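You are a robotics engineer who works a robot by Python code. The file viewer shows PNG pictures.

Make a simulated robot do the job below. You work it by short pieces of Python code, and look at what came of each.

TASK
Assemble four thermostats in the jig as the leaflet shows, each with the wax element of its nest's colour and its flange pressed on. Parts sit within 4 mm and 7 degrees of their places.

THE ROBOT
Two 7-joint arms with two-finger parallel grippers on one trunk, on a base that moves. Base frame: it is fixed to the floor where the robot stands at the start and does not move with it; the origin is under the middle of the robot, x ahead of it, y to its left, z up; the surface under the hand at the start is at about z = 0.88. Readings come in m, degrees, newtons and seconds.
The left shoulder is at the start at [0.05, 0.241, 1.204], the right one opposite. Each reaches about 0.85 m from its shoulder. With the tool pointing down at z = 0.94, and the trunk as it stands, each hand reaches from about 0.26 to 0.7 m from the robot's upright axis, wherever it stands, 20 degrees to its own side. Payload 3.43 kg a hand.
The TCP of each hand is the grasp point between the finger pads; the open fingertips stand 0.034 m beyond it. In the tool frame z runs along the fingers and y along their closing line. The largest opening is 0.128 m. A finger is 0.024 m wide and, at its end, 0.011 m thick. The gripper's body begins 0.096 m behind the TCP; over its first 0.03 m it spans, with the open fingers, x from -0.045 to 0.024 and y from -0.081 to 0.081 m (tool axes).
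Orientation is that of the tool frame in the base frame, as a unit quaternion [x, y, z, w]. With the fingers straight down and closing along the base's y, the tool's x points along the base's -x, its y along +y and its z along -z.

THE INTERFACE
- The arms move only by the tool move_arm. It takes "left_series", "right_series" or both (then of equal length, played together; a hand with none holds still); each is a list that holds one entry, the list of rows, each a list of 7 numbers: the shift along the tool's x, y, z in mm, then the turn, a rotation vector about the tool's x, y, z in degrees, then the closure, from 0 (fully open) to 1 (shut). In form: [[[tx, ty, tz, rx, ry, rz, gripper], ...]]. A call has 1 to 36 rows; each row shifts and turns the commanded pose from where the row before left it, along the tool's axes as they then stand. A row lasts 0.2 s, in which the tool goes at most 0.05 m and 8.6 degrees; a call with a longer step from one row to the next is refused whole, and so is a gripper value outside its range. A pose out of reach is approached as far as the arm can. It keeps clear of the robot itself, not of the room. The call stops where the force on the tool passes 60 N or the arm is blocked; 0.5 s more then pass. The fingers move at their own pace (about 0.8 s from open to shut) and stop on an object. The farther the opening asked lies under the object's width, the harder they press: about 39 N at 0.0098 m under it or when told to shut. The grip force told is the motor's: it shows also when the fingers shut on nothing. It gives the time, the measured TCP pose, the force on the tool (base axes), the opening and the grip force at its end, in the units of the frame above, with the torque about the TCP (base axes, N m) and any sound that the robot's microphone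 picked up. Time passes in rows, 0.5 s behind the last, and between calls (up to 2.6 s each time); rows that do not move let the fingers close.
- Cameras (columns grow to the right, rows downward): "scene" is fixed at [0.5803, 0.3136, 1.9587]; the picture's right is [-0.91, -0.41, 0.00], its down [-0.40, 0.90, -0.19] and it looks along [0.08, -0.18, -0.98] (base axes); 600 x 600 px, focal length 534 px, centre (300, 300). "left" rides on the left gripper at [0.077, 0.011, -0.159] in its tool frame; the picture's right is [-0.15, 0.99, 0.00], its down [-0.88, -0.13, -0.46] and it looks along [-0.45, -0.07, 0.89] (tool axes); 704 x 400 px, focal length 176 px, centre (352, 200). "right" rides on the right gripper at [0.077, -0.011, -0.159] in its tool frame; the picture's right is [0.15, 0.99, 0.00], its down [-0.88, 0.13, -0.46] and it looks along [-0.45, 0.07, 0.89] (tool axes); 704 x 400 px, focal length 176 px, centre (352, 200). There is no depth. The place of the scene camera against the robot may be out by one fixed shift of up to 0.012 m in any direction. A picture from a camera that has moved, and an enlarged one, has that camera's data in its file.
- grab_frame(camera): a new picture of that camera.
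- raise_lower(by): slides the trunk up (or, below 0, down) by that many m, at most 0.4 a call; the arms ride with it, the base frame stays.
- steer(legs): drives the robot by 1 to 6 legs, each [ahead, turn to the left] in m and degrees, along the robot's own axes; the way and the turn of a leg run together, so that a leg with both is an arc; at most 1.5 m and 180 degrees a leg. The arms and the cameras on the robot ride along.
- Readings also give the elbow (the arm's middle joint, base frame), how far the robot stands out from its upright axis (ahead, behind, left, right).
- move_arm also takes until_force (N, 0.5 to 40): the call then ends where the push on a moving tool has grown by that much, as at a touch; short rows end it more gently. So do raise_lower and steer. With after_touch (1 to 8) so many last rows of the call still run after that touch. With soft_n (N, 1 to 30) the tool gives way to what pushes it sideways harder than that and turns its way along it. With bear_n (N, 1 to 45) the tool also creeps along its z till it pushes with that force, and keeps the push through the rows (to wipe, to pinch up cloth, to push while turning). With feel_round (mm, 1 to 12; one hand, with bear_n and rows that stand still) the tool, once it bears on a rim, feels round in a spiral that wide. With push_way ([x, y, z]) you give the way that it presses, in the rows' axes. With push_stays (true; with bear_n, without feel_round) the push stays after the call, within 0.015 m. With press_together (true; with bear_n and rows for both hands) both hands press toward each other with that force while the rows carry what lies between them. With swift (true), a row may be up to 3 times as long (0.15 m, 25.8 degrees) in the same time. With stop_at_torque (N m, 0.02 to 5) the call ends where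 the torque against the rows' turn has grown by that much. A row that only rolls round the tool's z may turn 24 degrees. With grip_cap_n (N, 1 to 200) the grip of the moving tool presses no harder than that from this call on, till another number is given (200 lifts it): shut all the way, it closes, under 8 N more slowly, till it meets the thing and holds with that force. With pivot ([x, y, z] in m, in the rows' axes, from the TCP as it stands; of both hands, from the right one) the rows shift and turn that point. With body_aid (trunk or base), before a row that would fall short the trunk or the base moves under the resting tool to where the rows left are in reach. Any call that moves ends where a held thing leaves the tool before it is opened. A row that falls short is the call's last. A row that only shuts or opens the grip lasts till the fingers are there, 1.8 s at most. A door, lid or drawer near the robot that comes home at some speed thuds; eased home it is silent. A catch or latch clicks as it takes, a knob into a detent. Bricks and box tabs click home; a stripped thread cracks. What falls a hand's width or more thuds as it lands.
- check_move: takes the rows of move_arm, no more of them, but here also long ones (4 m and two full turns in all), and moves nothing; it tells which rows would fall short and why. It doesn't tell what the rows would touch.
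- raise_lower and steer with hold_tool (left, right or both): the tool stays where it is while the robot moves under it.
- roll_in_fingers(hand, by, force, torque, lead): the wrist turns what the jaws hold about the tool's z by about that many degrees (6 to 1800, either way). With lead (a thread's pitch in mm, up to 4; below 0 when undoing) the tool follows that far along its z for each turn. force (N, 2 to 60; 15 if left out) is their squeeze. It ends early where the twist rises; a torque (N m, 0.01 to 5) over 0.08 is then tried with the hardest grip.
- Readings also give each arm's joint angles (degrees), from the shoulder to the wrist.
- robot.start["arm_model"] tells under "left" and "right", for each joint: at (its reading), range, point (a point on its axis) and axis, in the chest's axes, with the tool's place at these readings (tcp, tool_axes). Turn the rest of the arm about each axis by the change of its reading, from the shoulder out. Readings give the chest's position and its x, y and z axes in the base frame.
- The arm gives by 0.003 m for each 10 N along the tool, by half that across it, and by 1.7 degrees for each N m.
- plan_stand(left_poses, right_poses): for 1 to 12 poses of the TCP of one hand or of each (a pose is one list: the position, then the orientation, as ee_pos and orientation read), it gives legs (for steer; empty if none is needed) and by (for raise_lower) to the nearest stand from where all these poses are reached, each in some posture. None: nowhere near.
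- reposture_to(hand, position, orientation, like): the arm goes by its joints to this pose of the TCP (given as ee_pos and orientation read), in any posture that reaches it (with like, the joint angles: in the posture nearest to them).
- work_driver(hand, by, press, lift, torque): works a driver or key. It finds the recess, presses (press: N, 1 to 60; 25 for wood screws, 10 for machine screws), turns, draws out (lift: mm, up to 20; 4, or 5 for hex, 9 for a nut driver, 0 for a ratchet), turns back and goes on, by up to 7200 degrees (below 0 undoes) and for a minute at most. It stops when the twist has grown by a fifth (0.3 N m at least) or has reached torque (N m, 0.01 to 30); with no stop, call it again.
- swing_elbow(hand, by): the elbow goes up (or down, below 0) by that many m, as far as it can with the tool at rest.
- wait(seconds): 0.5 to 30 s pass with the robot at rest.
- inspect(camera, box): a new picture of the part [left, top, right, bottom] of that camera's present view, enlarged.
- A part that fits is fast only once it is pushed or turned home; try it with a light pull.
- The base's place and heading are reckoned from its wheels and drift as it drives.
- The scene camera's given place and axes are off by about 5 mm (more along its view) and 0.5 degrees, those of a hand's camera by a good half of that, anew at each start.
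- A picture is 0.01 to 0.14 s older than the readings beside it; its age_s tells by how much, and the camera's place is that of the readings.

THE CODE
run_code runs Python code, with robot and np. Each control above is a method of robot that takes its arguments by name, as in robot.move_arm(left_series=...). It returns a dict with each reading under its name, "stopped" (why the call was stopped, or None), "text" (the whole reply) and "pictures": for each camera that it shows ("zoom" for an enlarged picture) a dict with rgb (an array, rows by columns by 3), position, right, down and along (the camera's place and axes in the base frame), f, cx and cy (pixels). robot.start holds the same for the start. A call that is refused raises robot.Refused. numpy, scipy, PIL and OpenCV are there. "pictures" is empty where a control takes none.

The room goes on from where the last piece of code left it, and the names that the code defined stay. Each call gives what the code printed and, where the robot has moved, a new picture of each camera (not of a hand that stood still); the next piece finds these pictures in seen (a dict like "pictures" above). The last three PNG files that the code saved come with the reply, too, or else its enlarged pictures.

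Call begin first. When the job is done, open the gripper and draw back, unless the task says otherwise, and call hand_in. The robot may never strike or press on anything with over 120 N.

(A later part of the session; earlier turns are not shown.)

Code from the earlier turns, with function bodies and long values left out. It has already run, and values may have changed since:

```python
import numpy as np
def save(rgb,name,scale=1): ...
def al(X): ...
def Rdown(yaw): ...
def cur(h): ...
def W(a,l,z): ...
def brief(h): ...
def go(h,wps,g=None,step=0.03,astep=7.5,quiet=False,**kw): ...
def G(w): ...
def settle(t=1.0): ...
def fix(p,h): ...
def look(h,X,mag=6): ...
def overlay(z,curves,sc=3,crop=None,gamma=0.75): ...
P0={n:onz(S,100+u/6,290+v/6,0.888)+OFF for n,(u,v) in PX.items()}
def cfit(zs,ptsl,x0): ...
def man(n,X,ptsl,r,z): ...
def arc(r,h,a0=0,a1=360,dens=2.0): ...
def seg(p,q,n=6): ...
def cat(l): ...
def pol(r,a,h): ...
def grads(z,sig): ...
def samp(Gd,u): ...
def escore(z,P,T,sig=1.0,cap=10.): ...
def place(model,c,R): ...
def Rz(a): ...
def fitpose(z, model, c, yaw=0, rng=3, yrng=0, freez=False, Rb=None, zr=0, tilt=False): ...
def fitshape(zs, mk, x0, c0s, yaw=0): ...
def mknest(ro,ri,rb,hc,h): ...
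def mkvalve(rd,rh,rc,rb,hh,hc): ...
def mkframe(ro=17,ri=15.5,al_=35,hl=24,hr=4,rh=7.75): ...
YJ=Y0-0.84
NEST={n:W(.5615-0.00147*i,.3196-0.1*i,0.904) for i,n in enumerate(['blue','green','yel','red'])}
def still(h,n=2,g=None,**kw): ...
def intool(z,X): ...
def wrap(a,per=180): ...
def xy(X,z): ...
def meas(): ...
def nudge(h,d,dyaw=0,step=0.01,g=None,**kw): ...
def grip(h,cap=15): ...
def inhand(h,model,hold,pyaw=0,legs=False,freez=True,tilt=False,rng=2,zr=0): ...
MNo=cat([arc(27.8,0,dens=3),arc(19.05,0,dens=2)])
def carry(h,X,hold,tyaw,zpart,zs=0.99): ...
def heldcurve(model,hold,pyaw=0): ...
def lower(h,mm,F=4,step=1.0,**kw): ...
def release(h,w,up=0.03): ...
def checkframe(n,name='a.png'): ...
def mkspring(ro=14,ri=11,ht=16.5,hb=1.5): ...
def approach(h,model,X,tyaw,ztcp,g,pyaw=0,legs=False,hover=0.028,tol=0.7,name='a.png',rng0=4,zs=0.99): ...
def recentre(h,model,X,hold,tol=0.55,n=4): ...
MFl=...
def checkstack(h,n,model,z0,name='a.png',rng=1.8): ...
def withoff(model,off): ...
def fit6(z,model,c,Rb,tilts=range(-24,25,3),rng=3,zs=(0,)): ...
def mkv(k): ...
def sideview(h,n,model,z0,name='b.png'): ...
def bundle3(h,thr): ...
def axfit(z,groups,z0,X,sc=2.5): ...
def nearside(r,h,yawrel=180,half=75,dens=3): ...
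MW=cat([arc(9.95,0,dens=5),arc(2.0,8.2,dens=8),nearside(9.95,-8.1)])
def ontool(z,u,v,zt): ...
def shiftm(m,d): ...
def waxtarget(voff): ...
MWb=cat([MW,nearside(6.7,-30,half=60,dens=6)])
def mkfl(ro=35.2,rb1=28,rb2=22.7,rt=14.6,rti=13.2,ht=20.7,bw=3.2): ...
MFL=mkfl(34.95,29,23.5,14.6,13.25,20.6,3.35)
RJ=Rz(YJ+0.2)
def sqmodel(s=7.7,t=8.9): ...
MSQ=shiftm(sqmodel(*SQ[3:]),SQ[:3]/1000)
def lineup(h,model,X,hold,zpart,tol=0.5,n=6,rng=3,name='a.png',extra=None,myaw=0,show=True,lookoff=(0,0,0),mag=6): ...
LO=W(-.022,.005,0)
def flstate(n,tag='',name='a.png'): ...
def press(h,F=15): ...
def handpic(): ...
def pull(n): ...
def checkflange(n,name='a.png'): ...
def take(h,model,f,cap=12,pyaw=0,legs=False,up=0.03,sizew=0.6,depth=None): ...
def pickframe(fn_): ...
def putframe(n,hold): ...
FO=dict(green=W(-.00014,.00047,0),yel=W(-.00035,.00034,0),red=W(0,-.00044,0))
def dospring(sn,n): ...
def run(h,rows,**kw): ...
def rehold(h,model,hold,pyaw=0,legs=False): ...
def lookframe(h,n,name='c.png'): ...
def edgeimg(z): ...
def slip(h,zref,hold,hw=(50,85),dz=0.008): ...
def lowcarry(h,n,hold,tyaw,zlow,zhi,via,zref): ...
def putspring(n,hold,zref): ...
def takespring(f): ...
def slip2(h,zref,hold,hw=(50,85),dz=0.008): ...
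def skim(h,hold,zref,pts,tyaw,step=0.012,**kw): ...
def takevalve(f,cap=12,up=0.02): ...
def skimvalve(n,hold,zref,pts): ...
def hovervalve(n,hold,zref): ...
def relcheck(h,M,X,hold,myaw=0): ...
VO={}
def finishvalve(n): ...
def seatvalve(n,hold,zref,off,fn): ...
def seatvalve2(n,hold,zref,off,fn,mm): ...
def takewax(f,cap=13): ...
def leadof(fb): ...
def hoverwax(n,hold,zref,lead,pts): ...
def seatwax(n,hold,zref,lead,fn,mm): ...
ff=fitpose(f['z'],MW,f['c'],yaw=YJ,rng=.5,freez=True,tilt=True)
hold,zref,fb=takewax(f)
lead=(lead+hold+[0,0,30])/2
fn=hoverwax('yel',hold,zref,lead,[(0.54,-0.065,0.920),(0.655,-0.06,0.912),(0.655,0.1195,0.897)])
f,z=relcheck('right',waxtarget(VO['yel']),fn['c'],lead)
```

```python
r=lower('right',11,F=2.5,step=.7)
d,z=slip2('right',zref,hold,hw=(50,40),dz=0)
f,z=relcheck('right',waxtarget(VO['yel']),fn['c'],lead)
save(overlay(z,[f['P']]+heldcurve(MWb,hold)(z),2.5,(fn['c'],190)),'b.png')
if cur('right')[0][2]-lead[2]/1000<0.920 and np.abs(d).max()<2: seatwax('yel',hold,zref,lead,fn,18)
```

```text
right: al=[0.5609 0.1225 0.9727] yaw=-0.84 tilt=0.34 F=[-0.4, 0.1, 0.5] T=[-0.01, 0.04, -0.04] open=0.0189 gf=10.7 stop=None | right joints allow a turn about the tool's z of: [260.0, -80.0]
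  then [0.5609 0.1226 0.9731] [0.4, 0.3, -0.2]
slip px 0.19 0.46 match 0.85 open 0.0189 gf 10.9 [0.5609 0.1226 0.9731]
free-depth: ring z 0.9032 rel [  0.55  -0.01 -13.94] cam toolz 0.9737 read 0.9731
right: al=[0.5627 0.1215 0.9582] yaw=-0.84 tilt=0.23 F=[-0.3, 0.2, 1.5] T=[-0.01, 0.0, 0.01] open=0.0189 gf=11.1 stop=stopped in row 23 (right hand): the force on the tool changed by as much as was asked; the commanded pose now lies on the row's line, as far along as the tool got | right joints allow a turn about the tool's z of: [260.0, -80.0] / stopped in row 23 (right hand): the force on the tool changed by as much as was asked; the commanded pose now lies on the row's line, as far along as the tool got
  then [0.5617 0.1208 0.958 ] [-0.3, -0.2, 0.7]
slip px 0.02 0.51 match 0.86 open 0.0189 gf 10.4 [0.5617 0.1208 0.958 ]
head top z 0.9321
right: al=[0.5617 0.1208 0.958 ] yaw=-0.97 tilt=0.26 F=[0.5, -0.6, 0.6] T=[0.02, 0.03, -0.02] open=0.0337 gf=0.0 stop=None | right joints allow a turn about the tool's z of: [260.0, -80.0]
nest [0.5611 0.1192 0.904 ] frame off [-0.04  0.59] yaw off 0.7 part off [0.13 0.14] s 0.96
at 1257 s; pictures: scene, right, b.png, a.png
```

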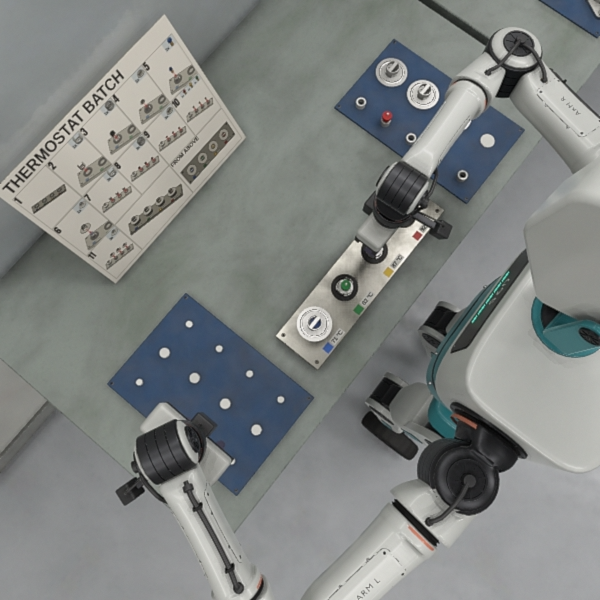

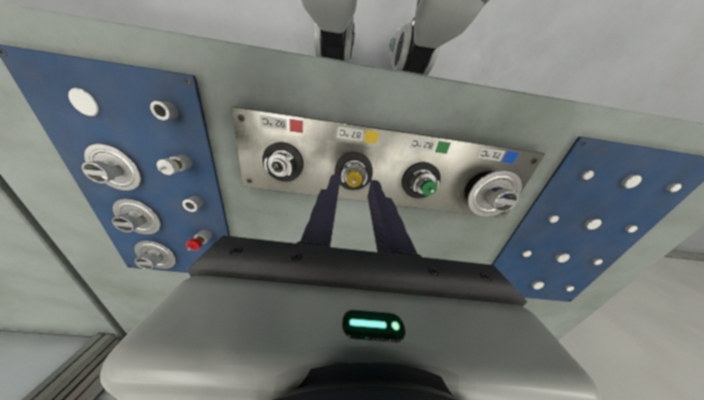

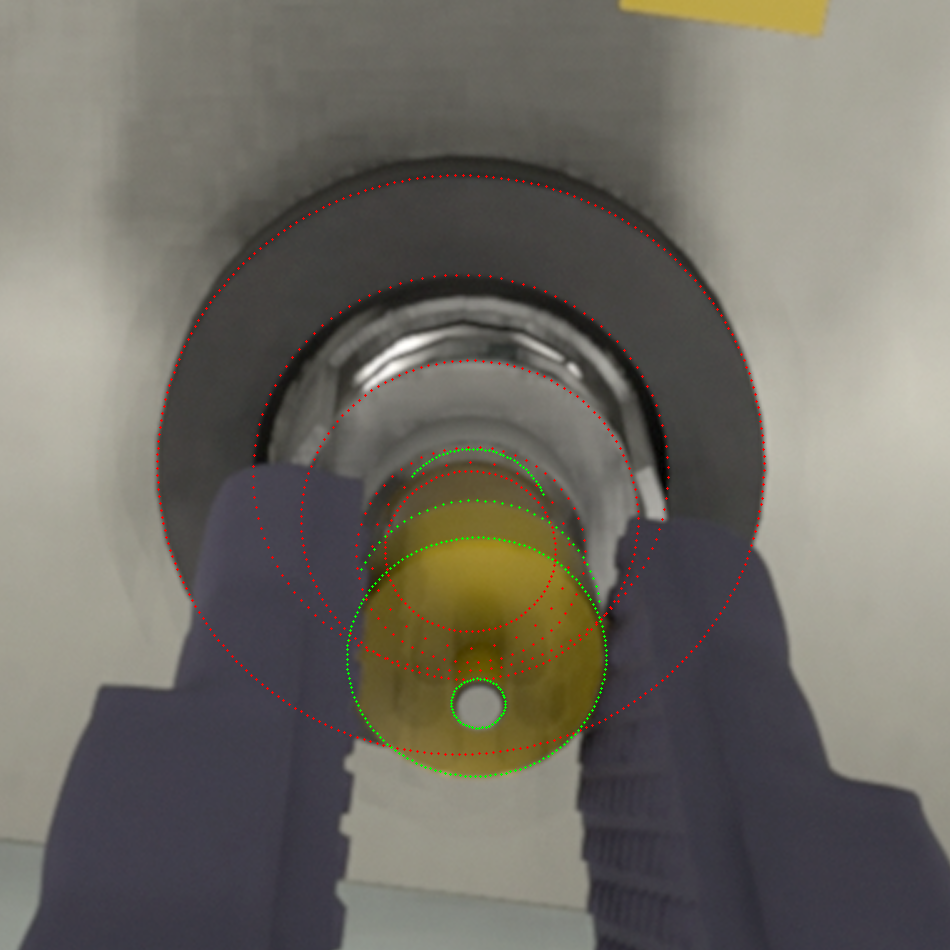

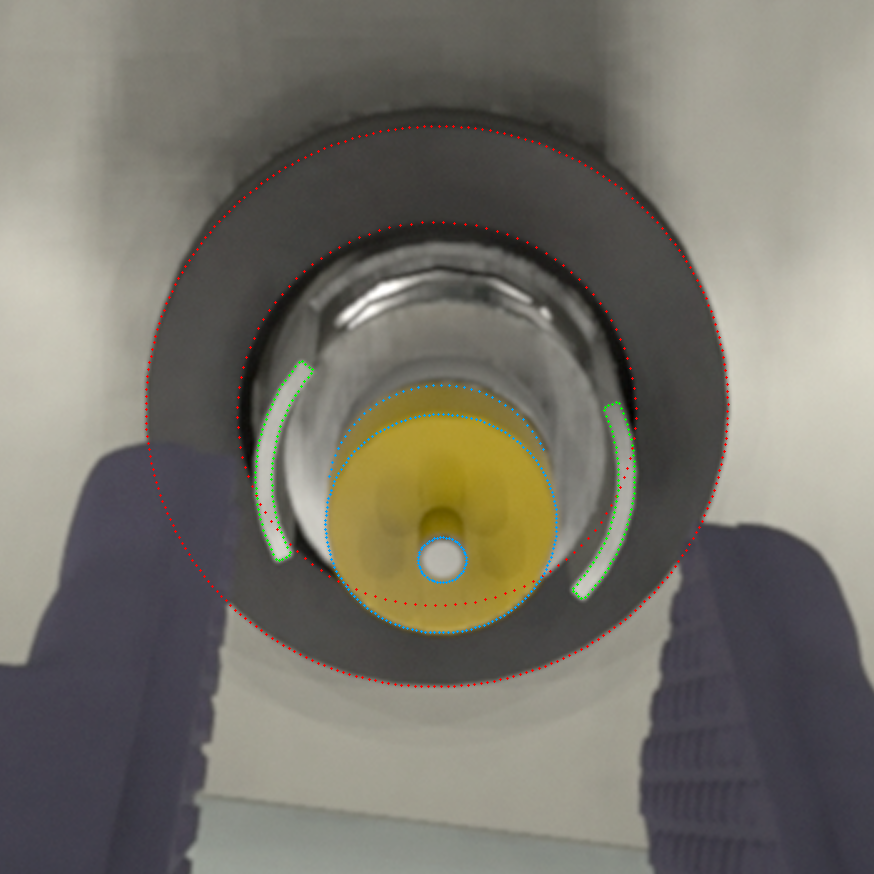

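```python
f=approach('right',MW,xy(P0['red'],.9166),YJ,0.9435,G(.034),pyaw=YJ,hover=.025,zs=1.03)
print(brief('right'))
ff=fitpose(f['z'],MW,f['c'],yaw=YJ,rng=.5,freez=True,tilt=True); print(al(ff['c']),ff['tilt'],ff['s'])
```

```text
part [ 0.7183 -0.1302  0.9166] yaw -0.8 s 0.98 err [ 0.34 -1.42  3.3 ] eyaw -0.1 tilt 0.07
part [ 0.7187 -0.132   0.9166] yaw -0.8 s 1.00 err [ 1.92 -0.65 -0.96] eyaw -0.0 tilt 0.08
part [ 0.7178 -0.1318  0.9166] yaw -0.8 s 1.01 err [0.82 0.44 0.39] eyaw -0.1 tilt 0.21
part [ 0.7187 -0.1314  0.9166] yaw -0.8 s 0.91 err [-0.46 -0.28  1.48] eyaw -0.1 tilt 0.13
part [ 0.7187 -0.132   0.9166] yaw -0.8 s 0.92 err [ 0.07 -0.08 -1.26] eyaw 0.0 tilt 0.19
part [ 0.7189 -0.132   0.9166] yaw -0.8 s 0.92 err [ 0.03 -0.1   0.02] eyaw -0.1 tilt 0.11
right: al=[ 0.719  -0.1308  0.9423] yaw=-0.73 tilt=0.16 F=[0.4, -0.3, 0.1] T=[0.0, -0.03, 0.01] open=0.0337 gf=0.0 stop=None
[ 0.719  -0.132   0.9165] [-0.1092 -0.4633] 0.9271390156132783
at 1271 s; pictures: scene, right, a.png
```

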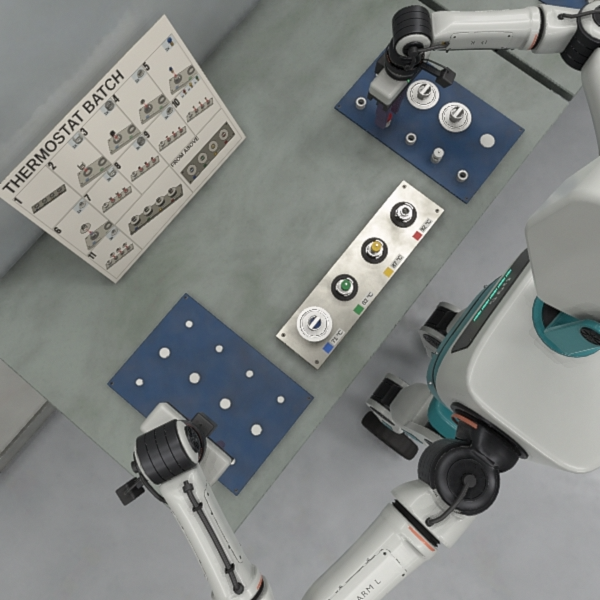

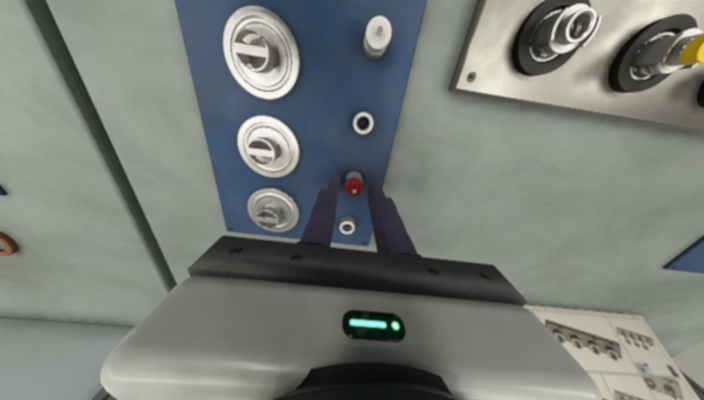

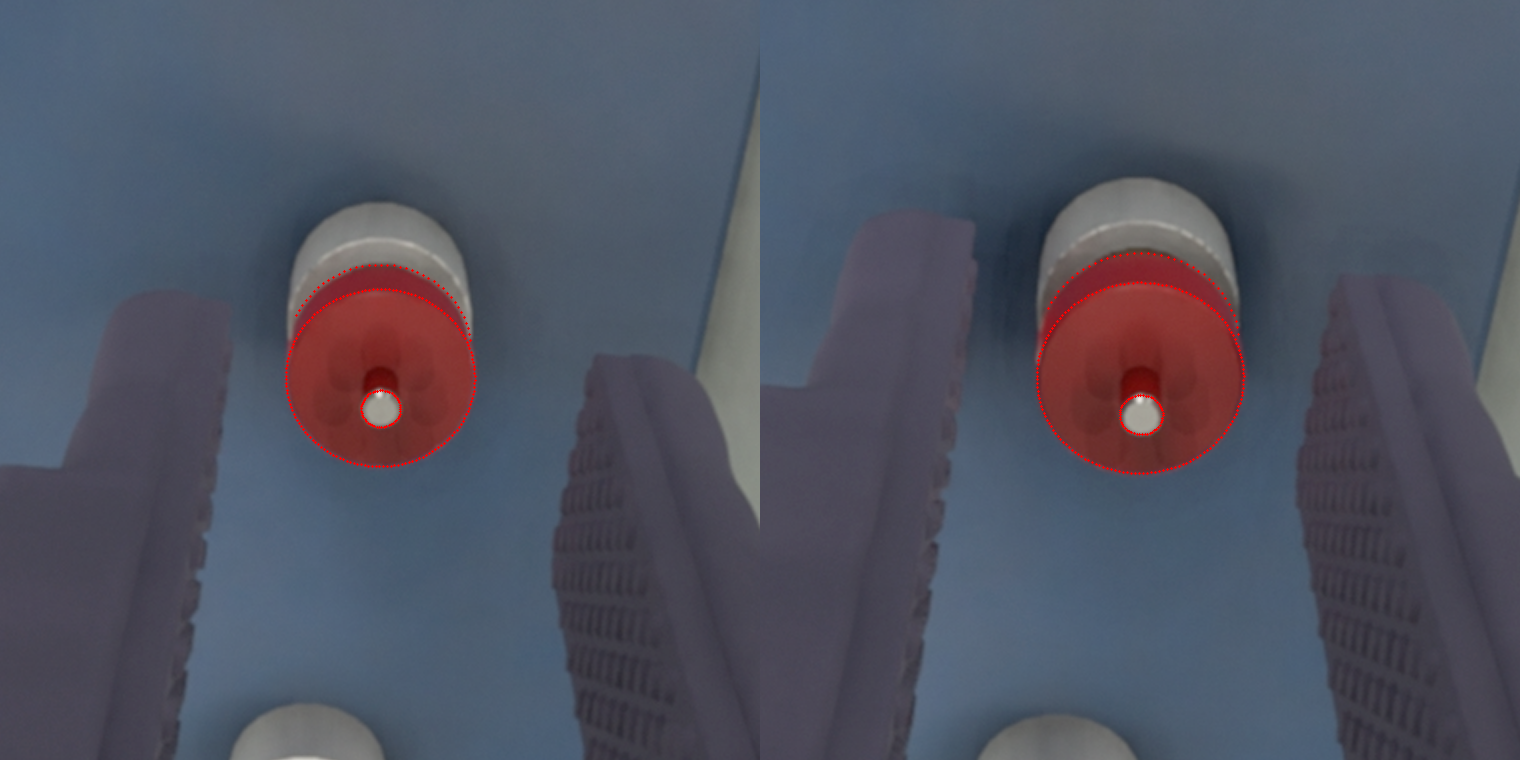

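```python
hold,zref,fb=takewax(f)
lead=leadof(fb); print(lead); assert np.abs(fb['tilt']).max()<2
save(overlay(fb['z'],[fb['P']],3,(fb['c'],150)),'a.png')
lead=(lead+hold+[0,0,30])/2
fn=hoverwax('red',hold,zref,lead,[(0.70,-0.05,0.919),(0.66,0.0195,0.912)])
f,z=relcheck('right',waxtarget(VO['red']),fn['c'],lead)
```

```text
right: al=[ 0.719  -0.1308  0.9424] yaw=-0.73 tilt=0.16 F=[0.0, 1.1, 0.1] T=[0.04, 0.01, 0.0] open=0.019 gf=10.8 stop=None | right joints allow a turn about the tool's z of: [310.0, -30.0]
right: al=[ 0.7189 -0.1315  0.9793] yaw=-0.73 tilt=0.16 F=[0.7, -0.2, 0.2] T=[0.01, -0.02, 0.0] open=0.019 gf=10.8 stop=None
in hand [-0.46 -0.44 27.94] yaw 0.0 tilt [-0.2 -0.1] s 0.87
depth cam 26.88 tcp 25.70 size 27.94
in hand [-0.05 -0.52 26.95] yaw 0.0 tilt [0. 0.] s 0.85
in hand [-0.08 -0.51 26.95] yaw 0.0 tilt [-0.1 -0.6] s 0.86
in hand [-0.06 -0.52 26.95] yaw 0.0 tilt [0. 0.] s 0.85
[-0.3711 -0.5598 56.9496]
slip px 0.06 0.05 match 0.97 open 0.019 gf 11.0 [ 0.6998 -0.048   0.9772]
slip px 0.10 0.12 match 0.96 open 0.019 gf 10.6 [0.6613 0.0188 0.9684]
slip px 0.04 0.07 match 0.96 open 0.019 gf 10.9 [0.6381 0.0203 0.995 ]
valve off [-0.25  0.13] stored [-0.35  0.25] s 1.17
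slip px -0.02 0.16 match 0.93 open 0.019 gf 11.7 [0.562  0.0196 0.9957]
target [0.5617 0.0187 0.904 ] s 0.66 err [ -0.44   0.77 -11.65] yaw -0.83 tilt 0.14 [-0.8, -0.2, -0.2]
target [0.5603 0.0195 0.904 ] s 0.55 err [-0.44  0.14  0.34] yaw -0.90 tilt 0.19 [0.0, -0.2, -0.7]
target [0.5618 0.0197 0.904 ] s 0.53 err [ 0.11 -0.71  0.65] yaw -0.94 tilt 0.09 [0.1, 0.5, -0.7]
target [0.5602 0.0204 0.904 ] s 0.54 err [-0.5   0.15  0.77] yaw -0.89 tilt 0.22 [1.1, 0.1, 0.2]
target [0.5614 0.019  0.904 ] s 0.51 err [ 0.85  0.87 -2.27] yaw -0.79 tilt 0.15 [-1.0, -0.6, -0.1]
target [0.5609 0.0198 0.904 ] s 0.54 err [-0.23  0.2   1.01] yaw -0.77 tilt 0.10 [-0.2, 0.1, -1.0]
free-depth: ring z 0.9044 rel [ -0.34   0.17 -22.57] cam toolz 0.9839 read 0.9836
at 1296 s; pictures: scene, right, a.png, c.png, b.png
```

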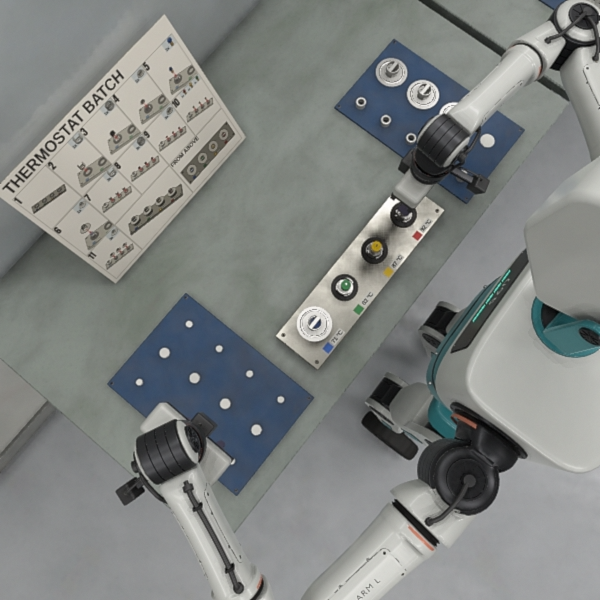

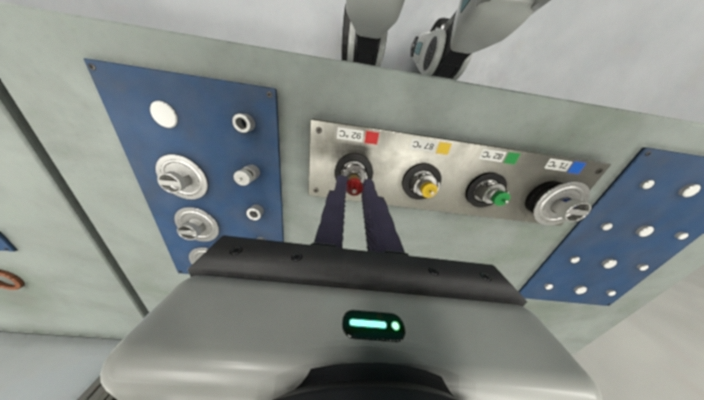

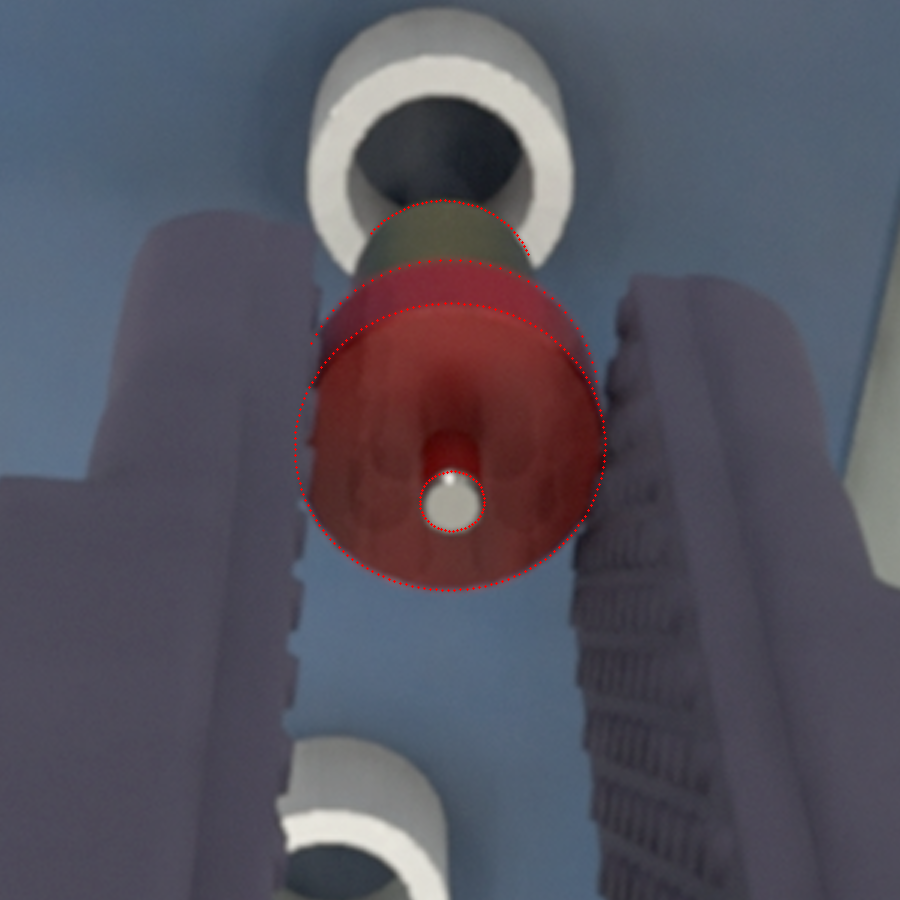

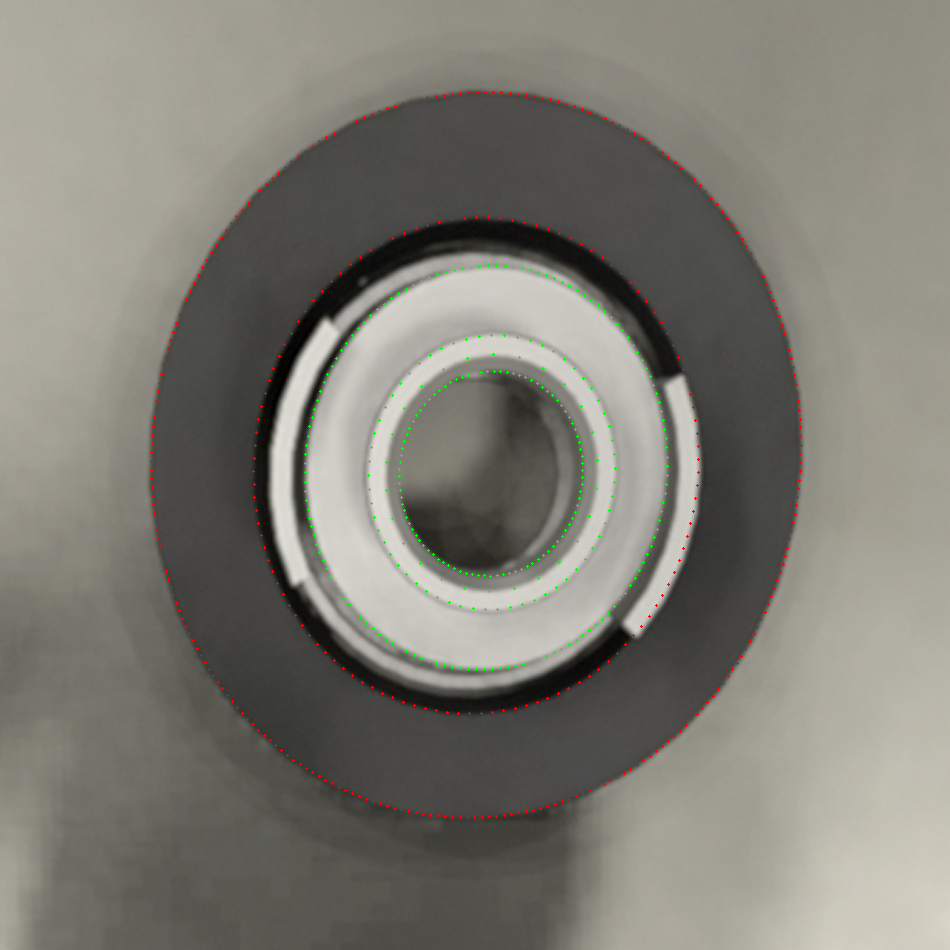

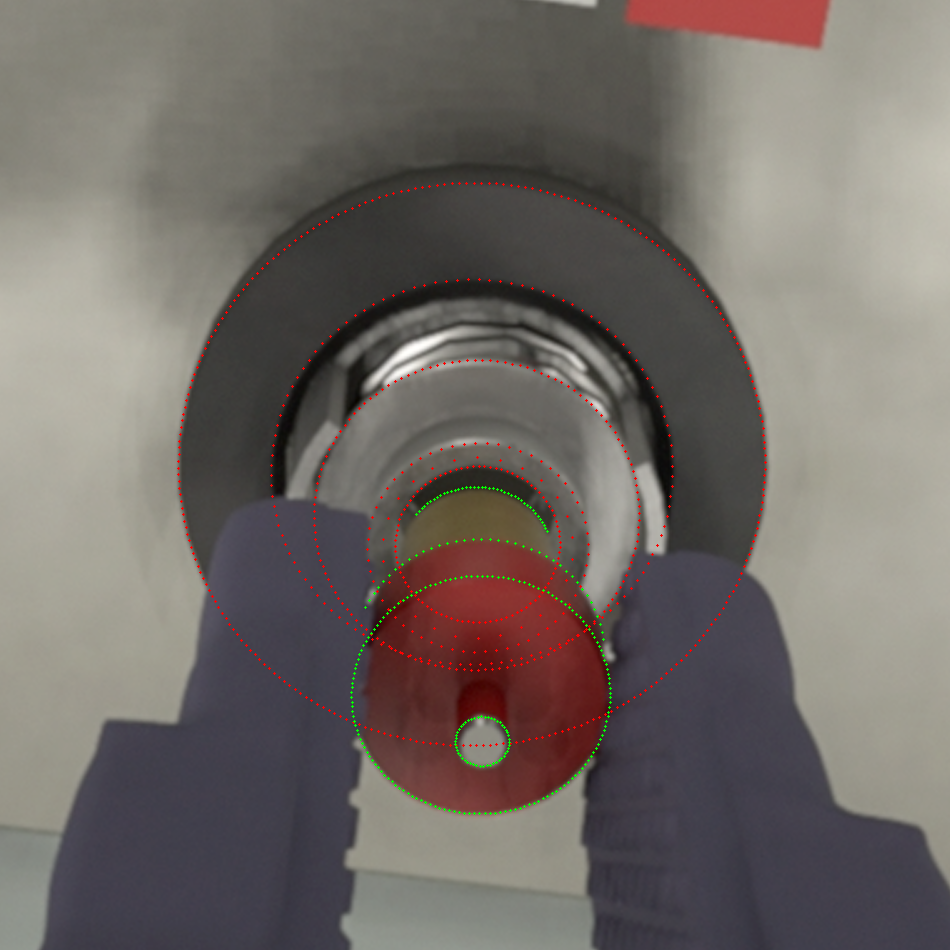

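```python
r=lower('right',11,F=2.5,step=.7)
d,z=slip2('right',zref,hold,hw=(50,40),dz=0)
f,z=relcheck('right',waxtarget(VO['red']),fn['c'],lead)
save(overlay(z,[f['P']]+heldcurve(MWb,hold)(z),2.5,(fn['c'],190)),'b.png')
if cur('right')[0][2]-lead[2]/1000<0.920 and np.abs(d).max()<2: seatwax('red',hold,zref,lead,fn,18)
```

```text
right: al=[0.5617 0.0193 0.973 ] yaw=-0.84 tilt=0.11 F=[-0.3, 0.3, -0.7] T=[0.02, 0.02, 0.0] open=0.019 gf=11.4 stop=None | right joints allow a turn about the tool's z of: [260.0, -70.0]
  then [0.5617 0.0193 0.9731] [-0.3, 0.3, -0.8]
slip px 0.04 0.20 match 0.94 open 0.019 gf 11.2 [0.5617 0.0193 0.9731]
free-depth: ring z 0.9049 rel [ -1.19   0.23 -11.14] cam toolz 0.9730 read 0.9731
right: al=[0.5616 0.0211 0.9588] yaw=-0.84 tilt=0.00 F=[-0.8, 0.7, -0.1] T=[0.01, -0.02, 0.0] open=0.019 gf=11.1 stop=stopped in row 22 (right hand): the force on the tool changed by as much as was asked; the commanded pose now lies on the row's line, as far along as the tool got | right joints allow a turn about the tool's z of: [270.0, -70.0] / stopped in row 22 (right hand): the force on the tool changed by as much as was asked; the commanded pose now lies on the row's line, as far along as the tool got
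  then [0.5617 0.0211 0.9588] [-1.0, -0.2, -0.5]
slip px -0.02 0.34 match 0.92 open 0.019 gf 11.6 [0.5617 0.0211 0.9588]
head top z 0.9326
right: al=[0.5617 0.0211 0.9588] yaw=-0.84 tilt=0.00 F=[0.5, -0.7, -0.5] T=[-0.03, 0.01, -0.01] open=0.0341 gf=0.1 stop=None | right joints allow a turn about the tool's z of: [270.0, -70.0]
nest [0.5619 0.0194 0.904 ] frame off [ 0.   -0.07] yaw off 0.4 part off [0.03 0.73] s 0.97
at 1309 s; pictures: scene, right, b.png, a.png
```

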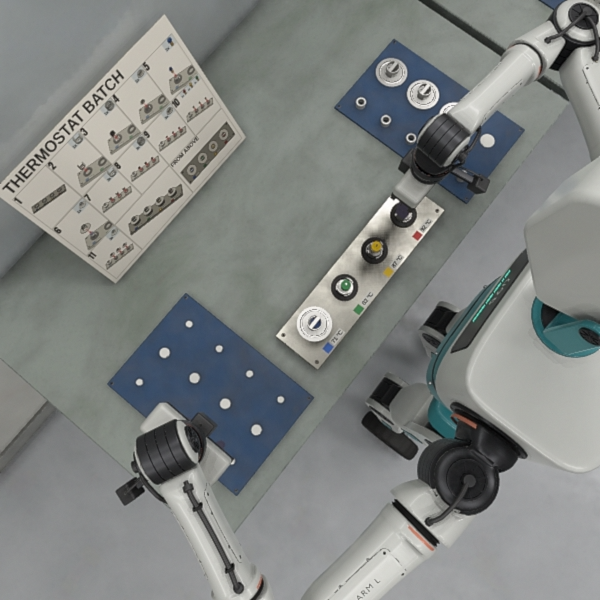

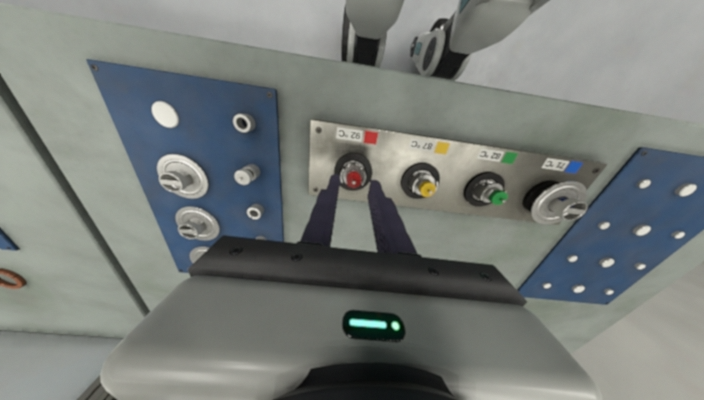

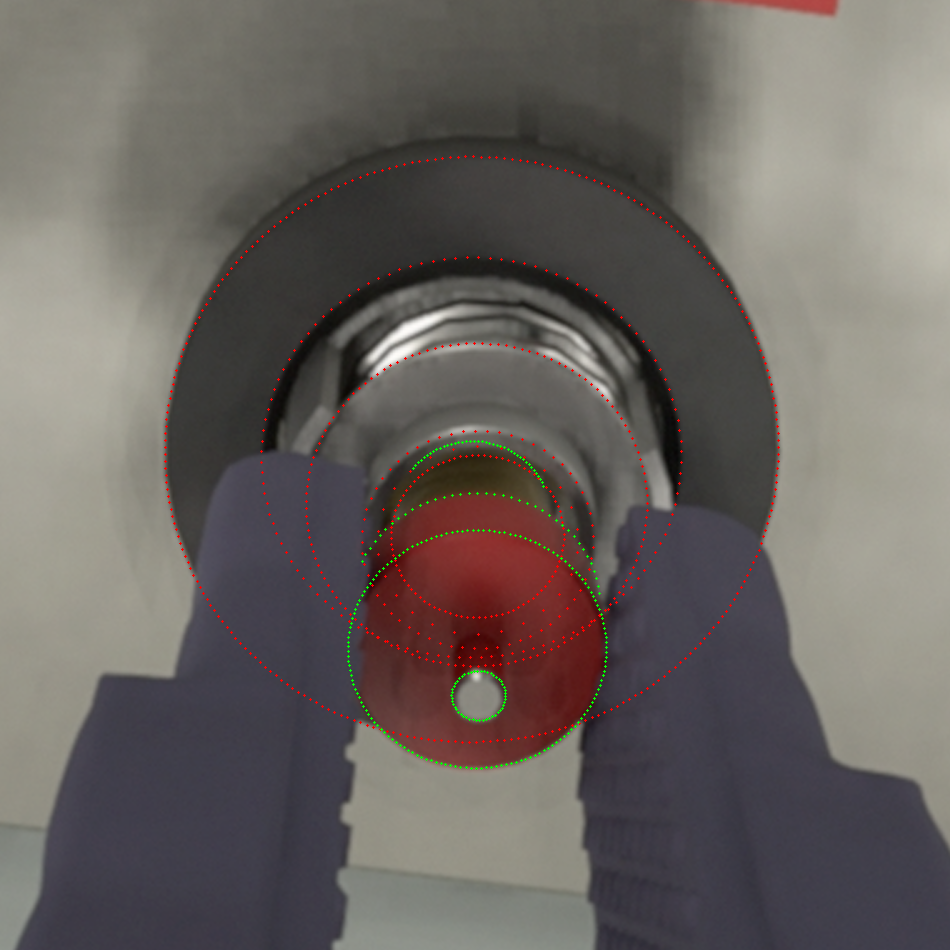

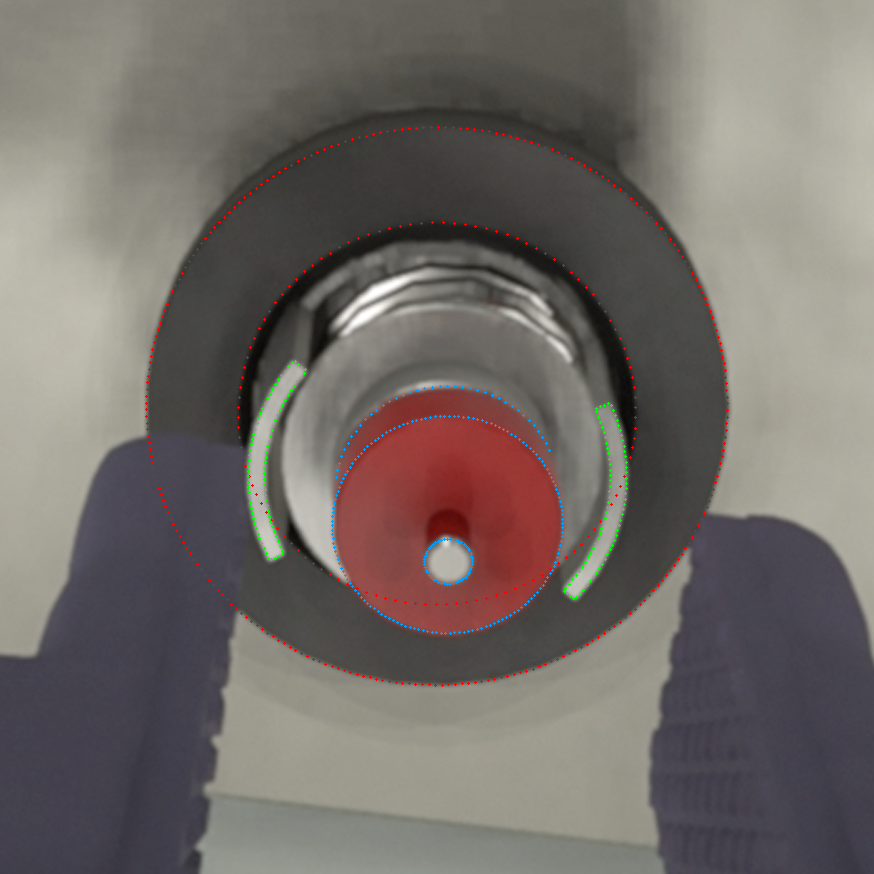

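```python
FO['green']=W(-.0001,.00057,0); FO['yel']=W(.0001,.00068,0); FO['red']=W(.0001,0,0)
def sqcal(n):
    z=look('right',NEST[n]+LO,4); fn=fitpose(z,MNo,NEST[n],rng=5); fq=fitpose(z,MSQ,fn['c'],yaw=YJ+.2,rng=3)
    print(n,'square-based minus ring',(al(fq['c']-fn['c'])*1000).round(2),'s %.2f %.2f'%(fn['s'],fq['s'])); return z,fn,fq
z,fn,fq=sqcal('red'); save(overlay(z,[fn['P'],fq['P']],2),'c.png')
f=approach('right',MFL,xy(P0['fl3'],.8905),YJ,0.931,G(.040),pyaw=YJ,hover=.027,tol=.8,zs=1.03)
print(brief('right'))
ff=fitpose(f['z'],MFL,f['c'],yaw=YJ,rng=.5,yrng=12,tilt=True); print(al(ff['c']),'yaw',ff['yaw']-YJ,ff['tilt'],ff['s'])
```

```text
red square-based minus ring [-0.02  0.03  0.  ] s 0.92 1.18
part [ 0.6058 -0.2363  0.8905] yaw -0.8 s 0.83 err [-1.56  1.96 -0.14] eyaw -0.1 tilt 0.08
part [ 0.6048 -0.236   0.8905] yaw -0.8 s 0.87 err [-0.51  0.38  0.44] eyaw -0.0 tilt 0.03
part [ 0.6057 -0.236   0.8905] yaw -0.8 s 0.70 err [-0.31  0.83  0.09] eyaw -0.0 tilt 0.04
part [ 0.6042 -0.2357  0.8905] yaw -0.8 s 0.68 err [-0.04  0.04  1.28] eyaw 0.0 tilt 0.04
part [ 0.6052 -0.2358  0.8905] yaw -0.8 s 0.71 err [ 0.23  0.18 -0.53] eyaw -0.2 tilt 0.05
right: al=[ 0.6055 -0.2356  0.9321] yaw=-0.73 tilt=0.16 F=[-0.1, 0.3, 0.0] T=[0.02, 0.01, 0.01] open=0.0398 gf=0.2 stop=None
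[ 0.6052 -0.2359  0.8905] yaw -0.7607131699365137 [-0.3776 -0.1796] 0.7244206149112786
at 1322 s; pictures: scene, right, c.png, a.png
```

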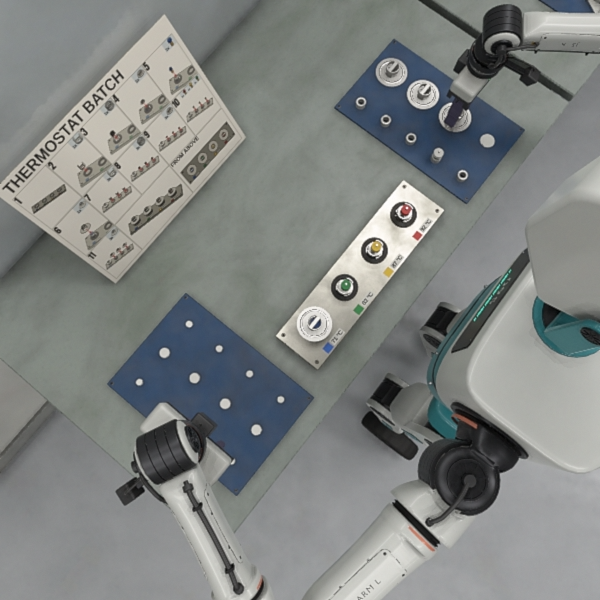

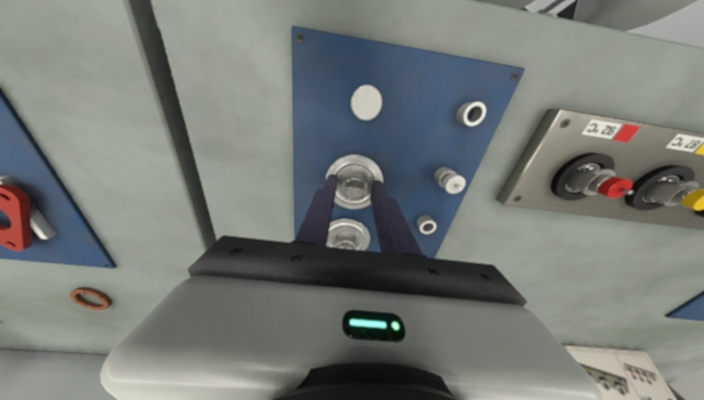

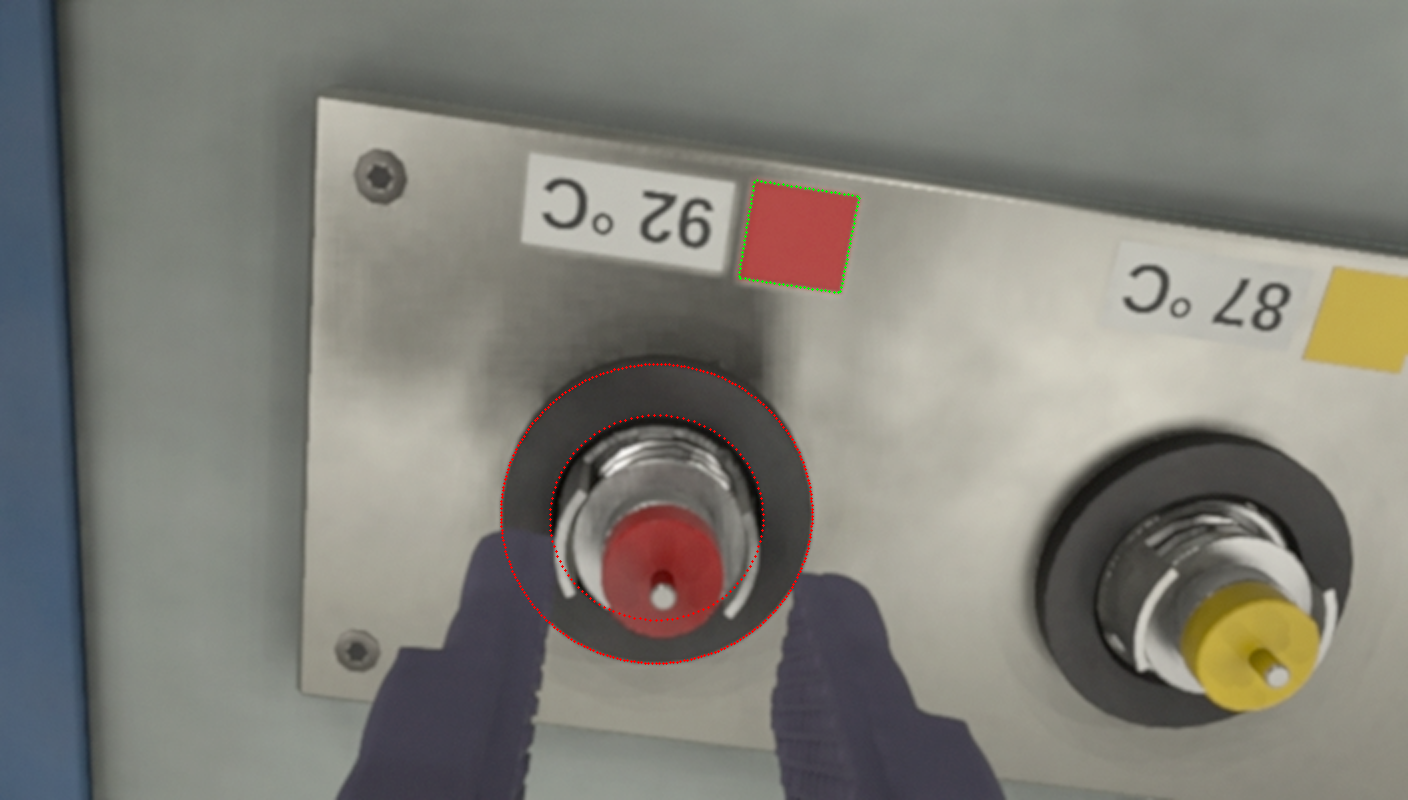

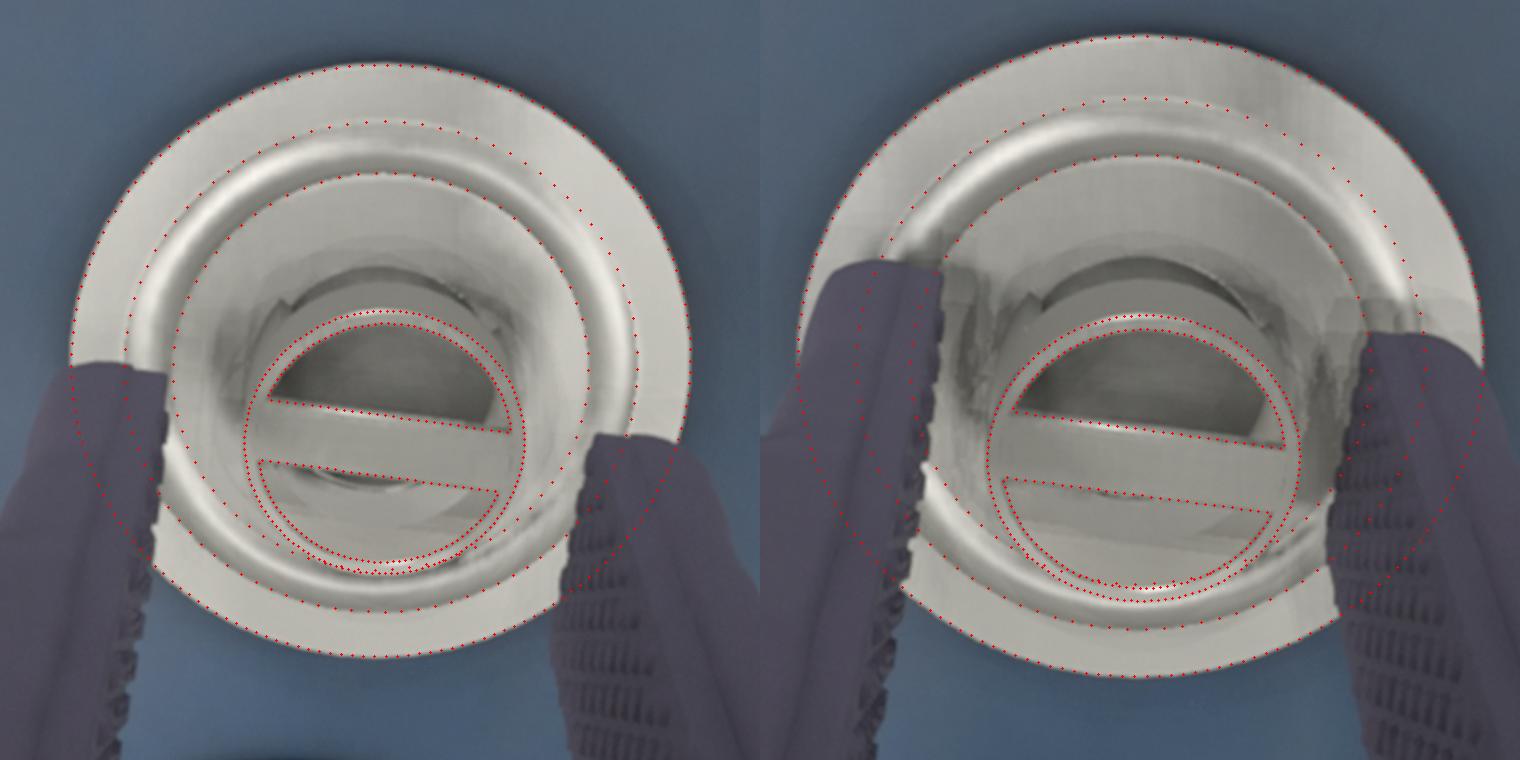

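```python
def takeflange(f,cap=22):
    lower('right',11,F=2,step=.6)
    z=look('right',f['c']); f2=fitpose(z,MFL,f['c'],yaw=YJ,rng=2,yrng=6); f2['z']=z; print('pre',intool(z,f2['c']),'yaw',f2['yaw']-YJ,f2['s'])
    hold=take('right',MFL,f2,cap=cap,legs=True,up=.035,depth=33.9)
    fh=inhand('right',MFL,hold,0,True,False)
    return fh['hold'],fh['z'],fh['yaw']
hold,zref,fyaw=takeflange(f)
```

```text
right: al=[ 0.6057 -0.2363  0.9237] yaw=-0.73 tilt=0.00 F=[-0.4, -0.5, 0.2] T=[-0.01, 0.04, -0.02] open=0.0398 gf=0.0 stop=stopped in row 14 (right hand): the force on the tool changed by as much as was asked; the commanded pose now lies on the row's line, as far along as the tool got | right joints allow a turn about the tool's z of: [310.0, -20.0] / stopped in row 14 (right hand): the force on the tool changed by as much as was asked; the commanded pose now lies on the row's line, as far along as the tool got
  then [ 0.6058 -0.2363  0.9237] [-0.7, -0.5, 0.0]
pre [ 0.1842 -0.1011 33.6335] yaw -1.2376698560677912 0.6784019032126639
right: al=[ 0.6058 -0.2363  0.9238] yaw=-0.73 tilt=0.16 F=[0.6, 0.5, 0.3] T=[0.04, 0.03, 0.0] open=0.0286 gf=19.0 stop=None | right joints allow a turn about the tool's z of: [310.0, -20.0]
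right: al=[ 0.6067 -0.2368  0.9599] yaw=-0.73 tilt=0.16 F=[-0.1, 0.1, 0.3] T=[-0.01, 0.01, 0.04] open=0.0286 gf=19.3 stop=None
in hand [-0.12 -0.5  34.42] yaw -2.6 tilt [-0.1 -0.3] s 0.64
depth cam 33.63 tcp 33.20 size 34.42
in hand [ 0.08 -0.61 33.9 ] yaw -2.4 tilt [0. 0.] s 0.62
in hand [ 0.1  -0.62 33.9 ] yaw -2.3 tilt [0. 0.] s 0.63
at 1331 s; pictures: scene, right, b.png
```

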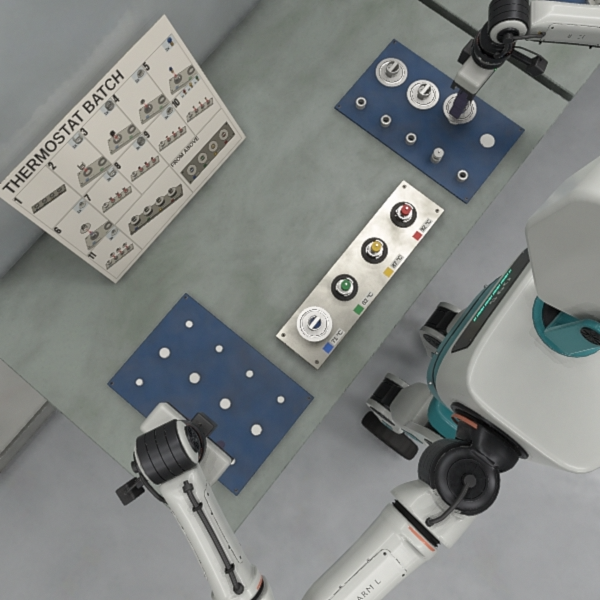

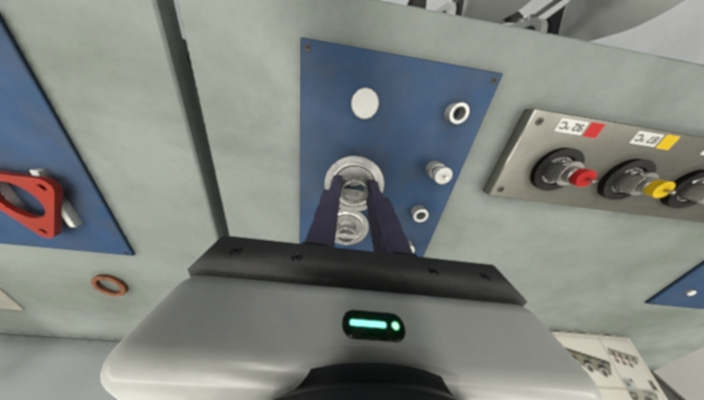

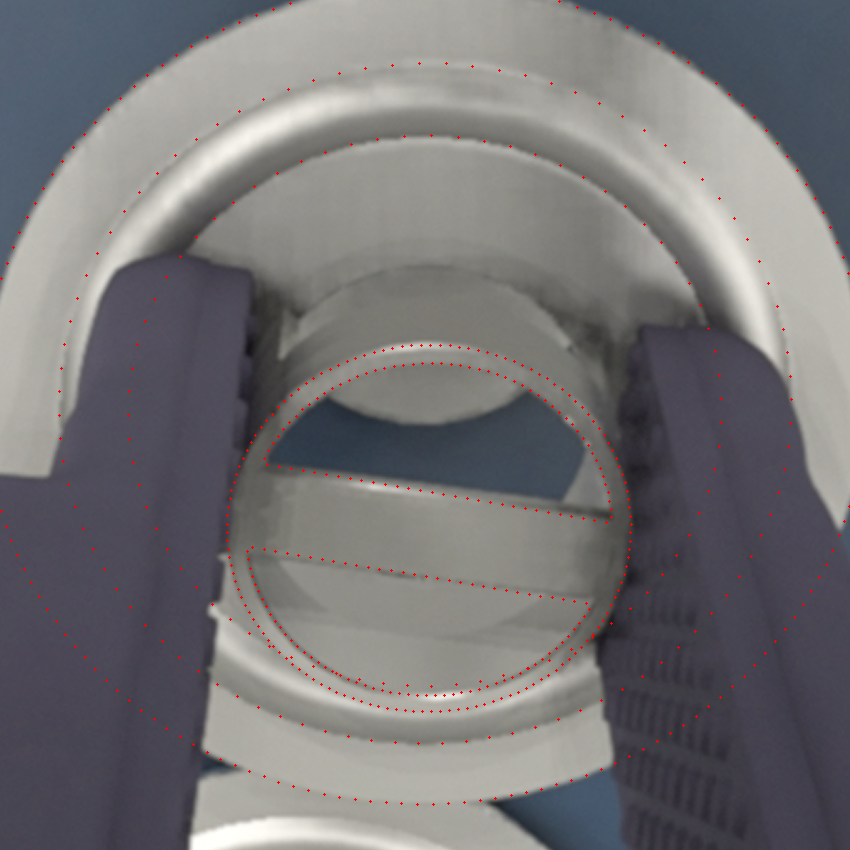

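```python
def hoverflange(n,hold,zref,fyaw,pts):
    ln=al(NEST[n])[1]; ty=YJ+.35-fyaw
    skim('right',hold,zref,pts+[(0.66,ln,0.935),(0.655,ln,0.954)],ty,step=0.015,hw=(60,60),dz=0.0206)
    z,fn,fq=sqcal(n); ff=fitpose(z,MFl,xy(fn['c'],0.8978),yaw=YJ+90,yrng=9,rng=1.2)
    print('frame',(al(ff['c']-fn['c'])*1000)[:2].round(2),'yaw %.1f'%(ff['yaw']-YJ-90),'stored',(al(FO[n])*1000)[:2].round(2))
    save(overlay(z,[fn['P'],fq['P'],ff['P']],2),'c.png')
    fo=FO[n]; MT=shiftm(MSQ,-RJ.inv().apply(fo)); R1=Rdown(ty)
    go('right',[(xy(NEST[n]+fo,0.954)-R1.apply(hold/1000),R1)],quiet=True,step=0.01); settle(0.5)
    d,z=slip2('right',zref,hold,hw=(60,60),dz=0.0206); assert np.abs(d).max()<1.2
    fn=lineup('right',MT,NEST[n]+fo,hold,0.951,myaw=YJ+.2,tol=.8,lookoff=LO,mag=4,extra=heldcurve(MFL,hold,fyaw),name='b.png')
    return MT,fn
MT,fn=hoverflange('green',hold,zref,fyaw,[(0.61,-0.235,0.945),(0.665,-0.07,0.945)])
```

```text
slip px 0.13 0.03 match 0.81 open 0.0286 gf 18.6 [ 0.6091 -0.2332  0.9778]
slip px 0.09 0.14 match 0.67 open 0.0286 gf 19.7 [ 0.6644 -0.0703  0.979 ]
slip px 0.09 0.10 match 0.63 open 0.0286 gf 18.8 [0.6592 0.2204 0.9693]
slip px 0.15 0.05 match 0.67 open 0.0286 gf 19.3 [0.6557 0.2201 0.9874]
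green square-based minus ring [-0.04 -0.02  0.  ] s 1.24 0.85
frame [-0.03  0.6 ] yaw 0.6 stored [-0.1   0.57]
slip px 0.29 0.30 match 0.68 open 0.0286 gf 19.5 [0.5619 0.221  0.9871]
target [0.5617 0.2205 0.904 ] s 1.27 err [ 0.72 -0.02 -2.87] yaw 1.96 tilt 0.45 [-0.5, 0.3, -0.5]
target [0.5624 0.2198 0.904 ] s 1.23 err [ 0.   -0.53 -0.91] yaw 1.91 tilt 0.42 [-0.7, 0.2, -0.5]
at 1348 s; pictures: scene, right, c.png, b.png
```

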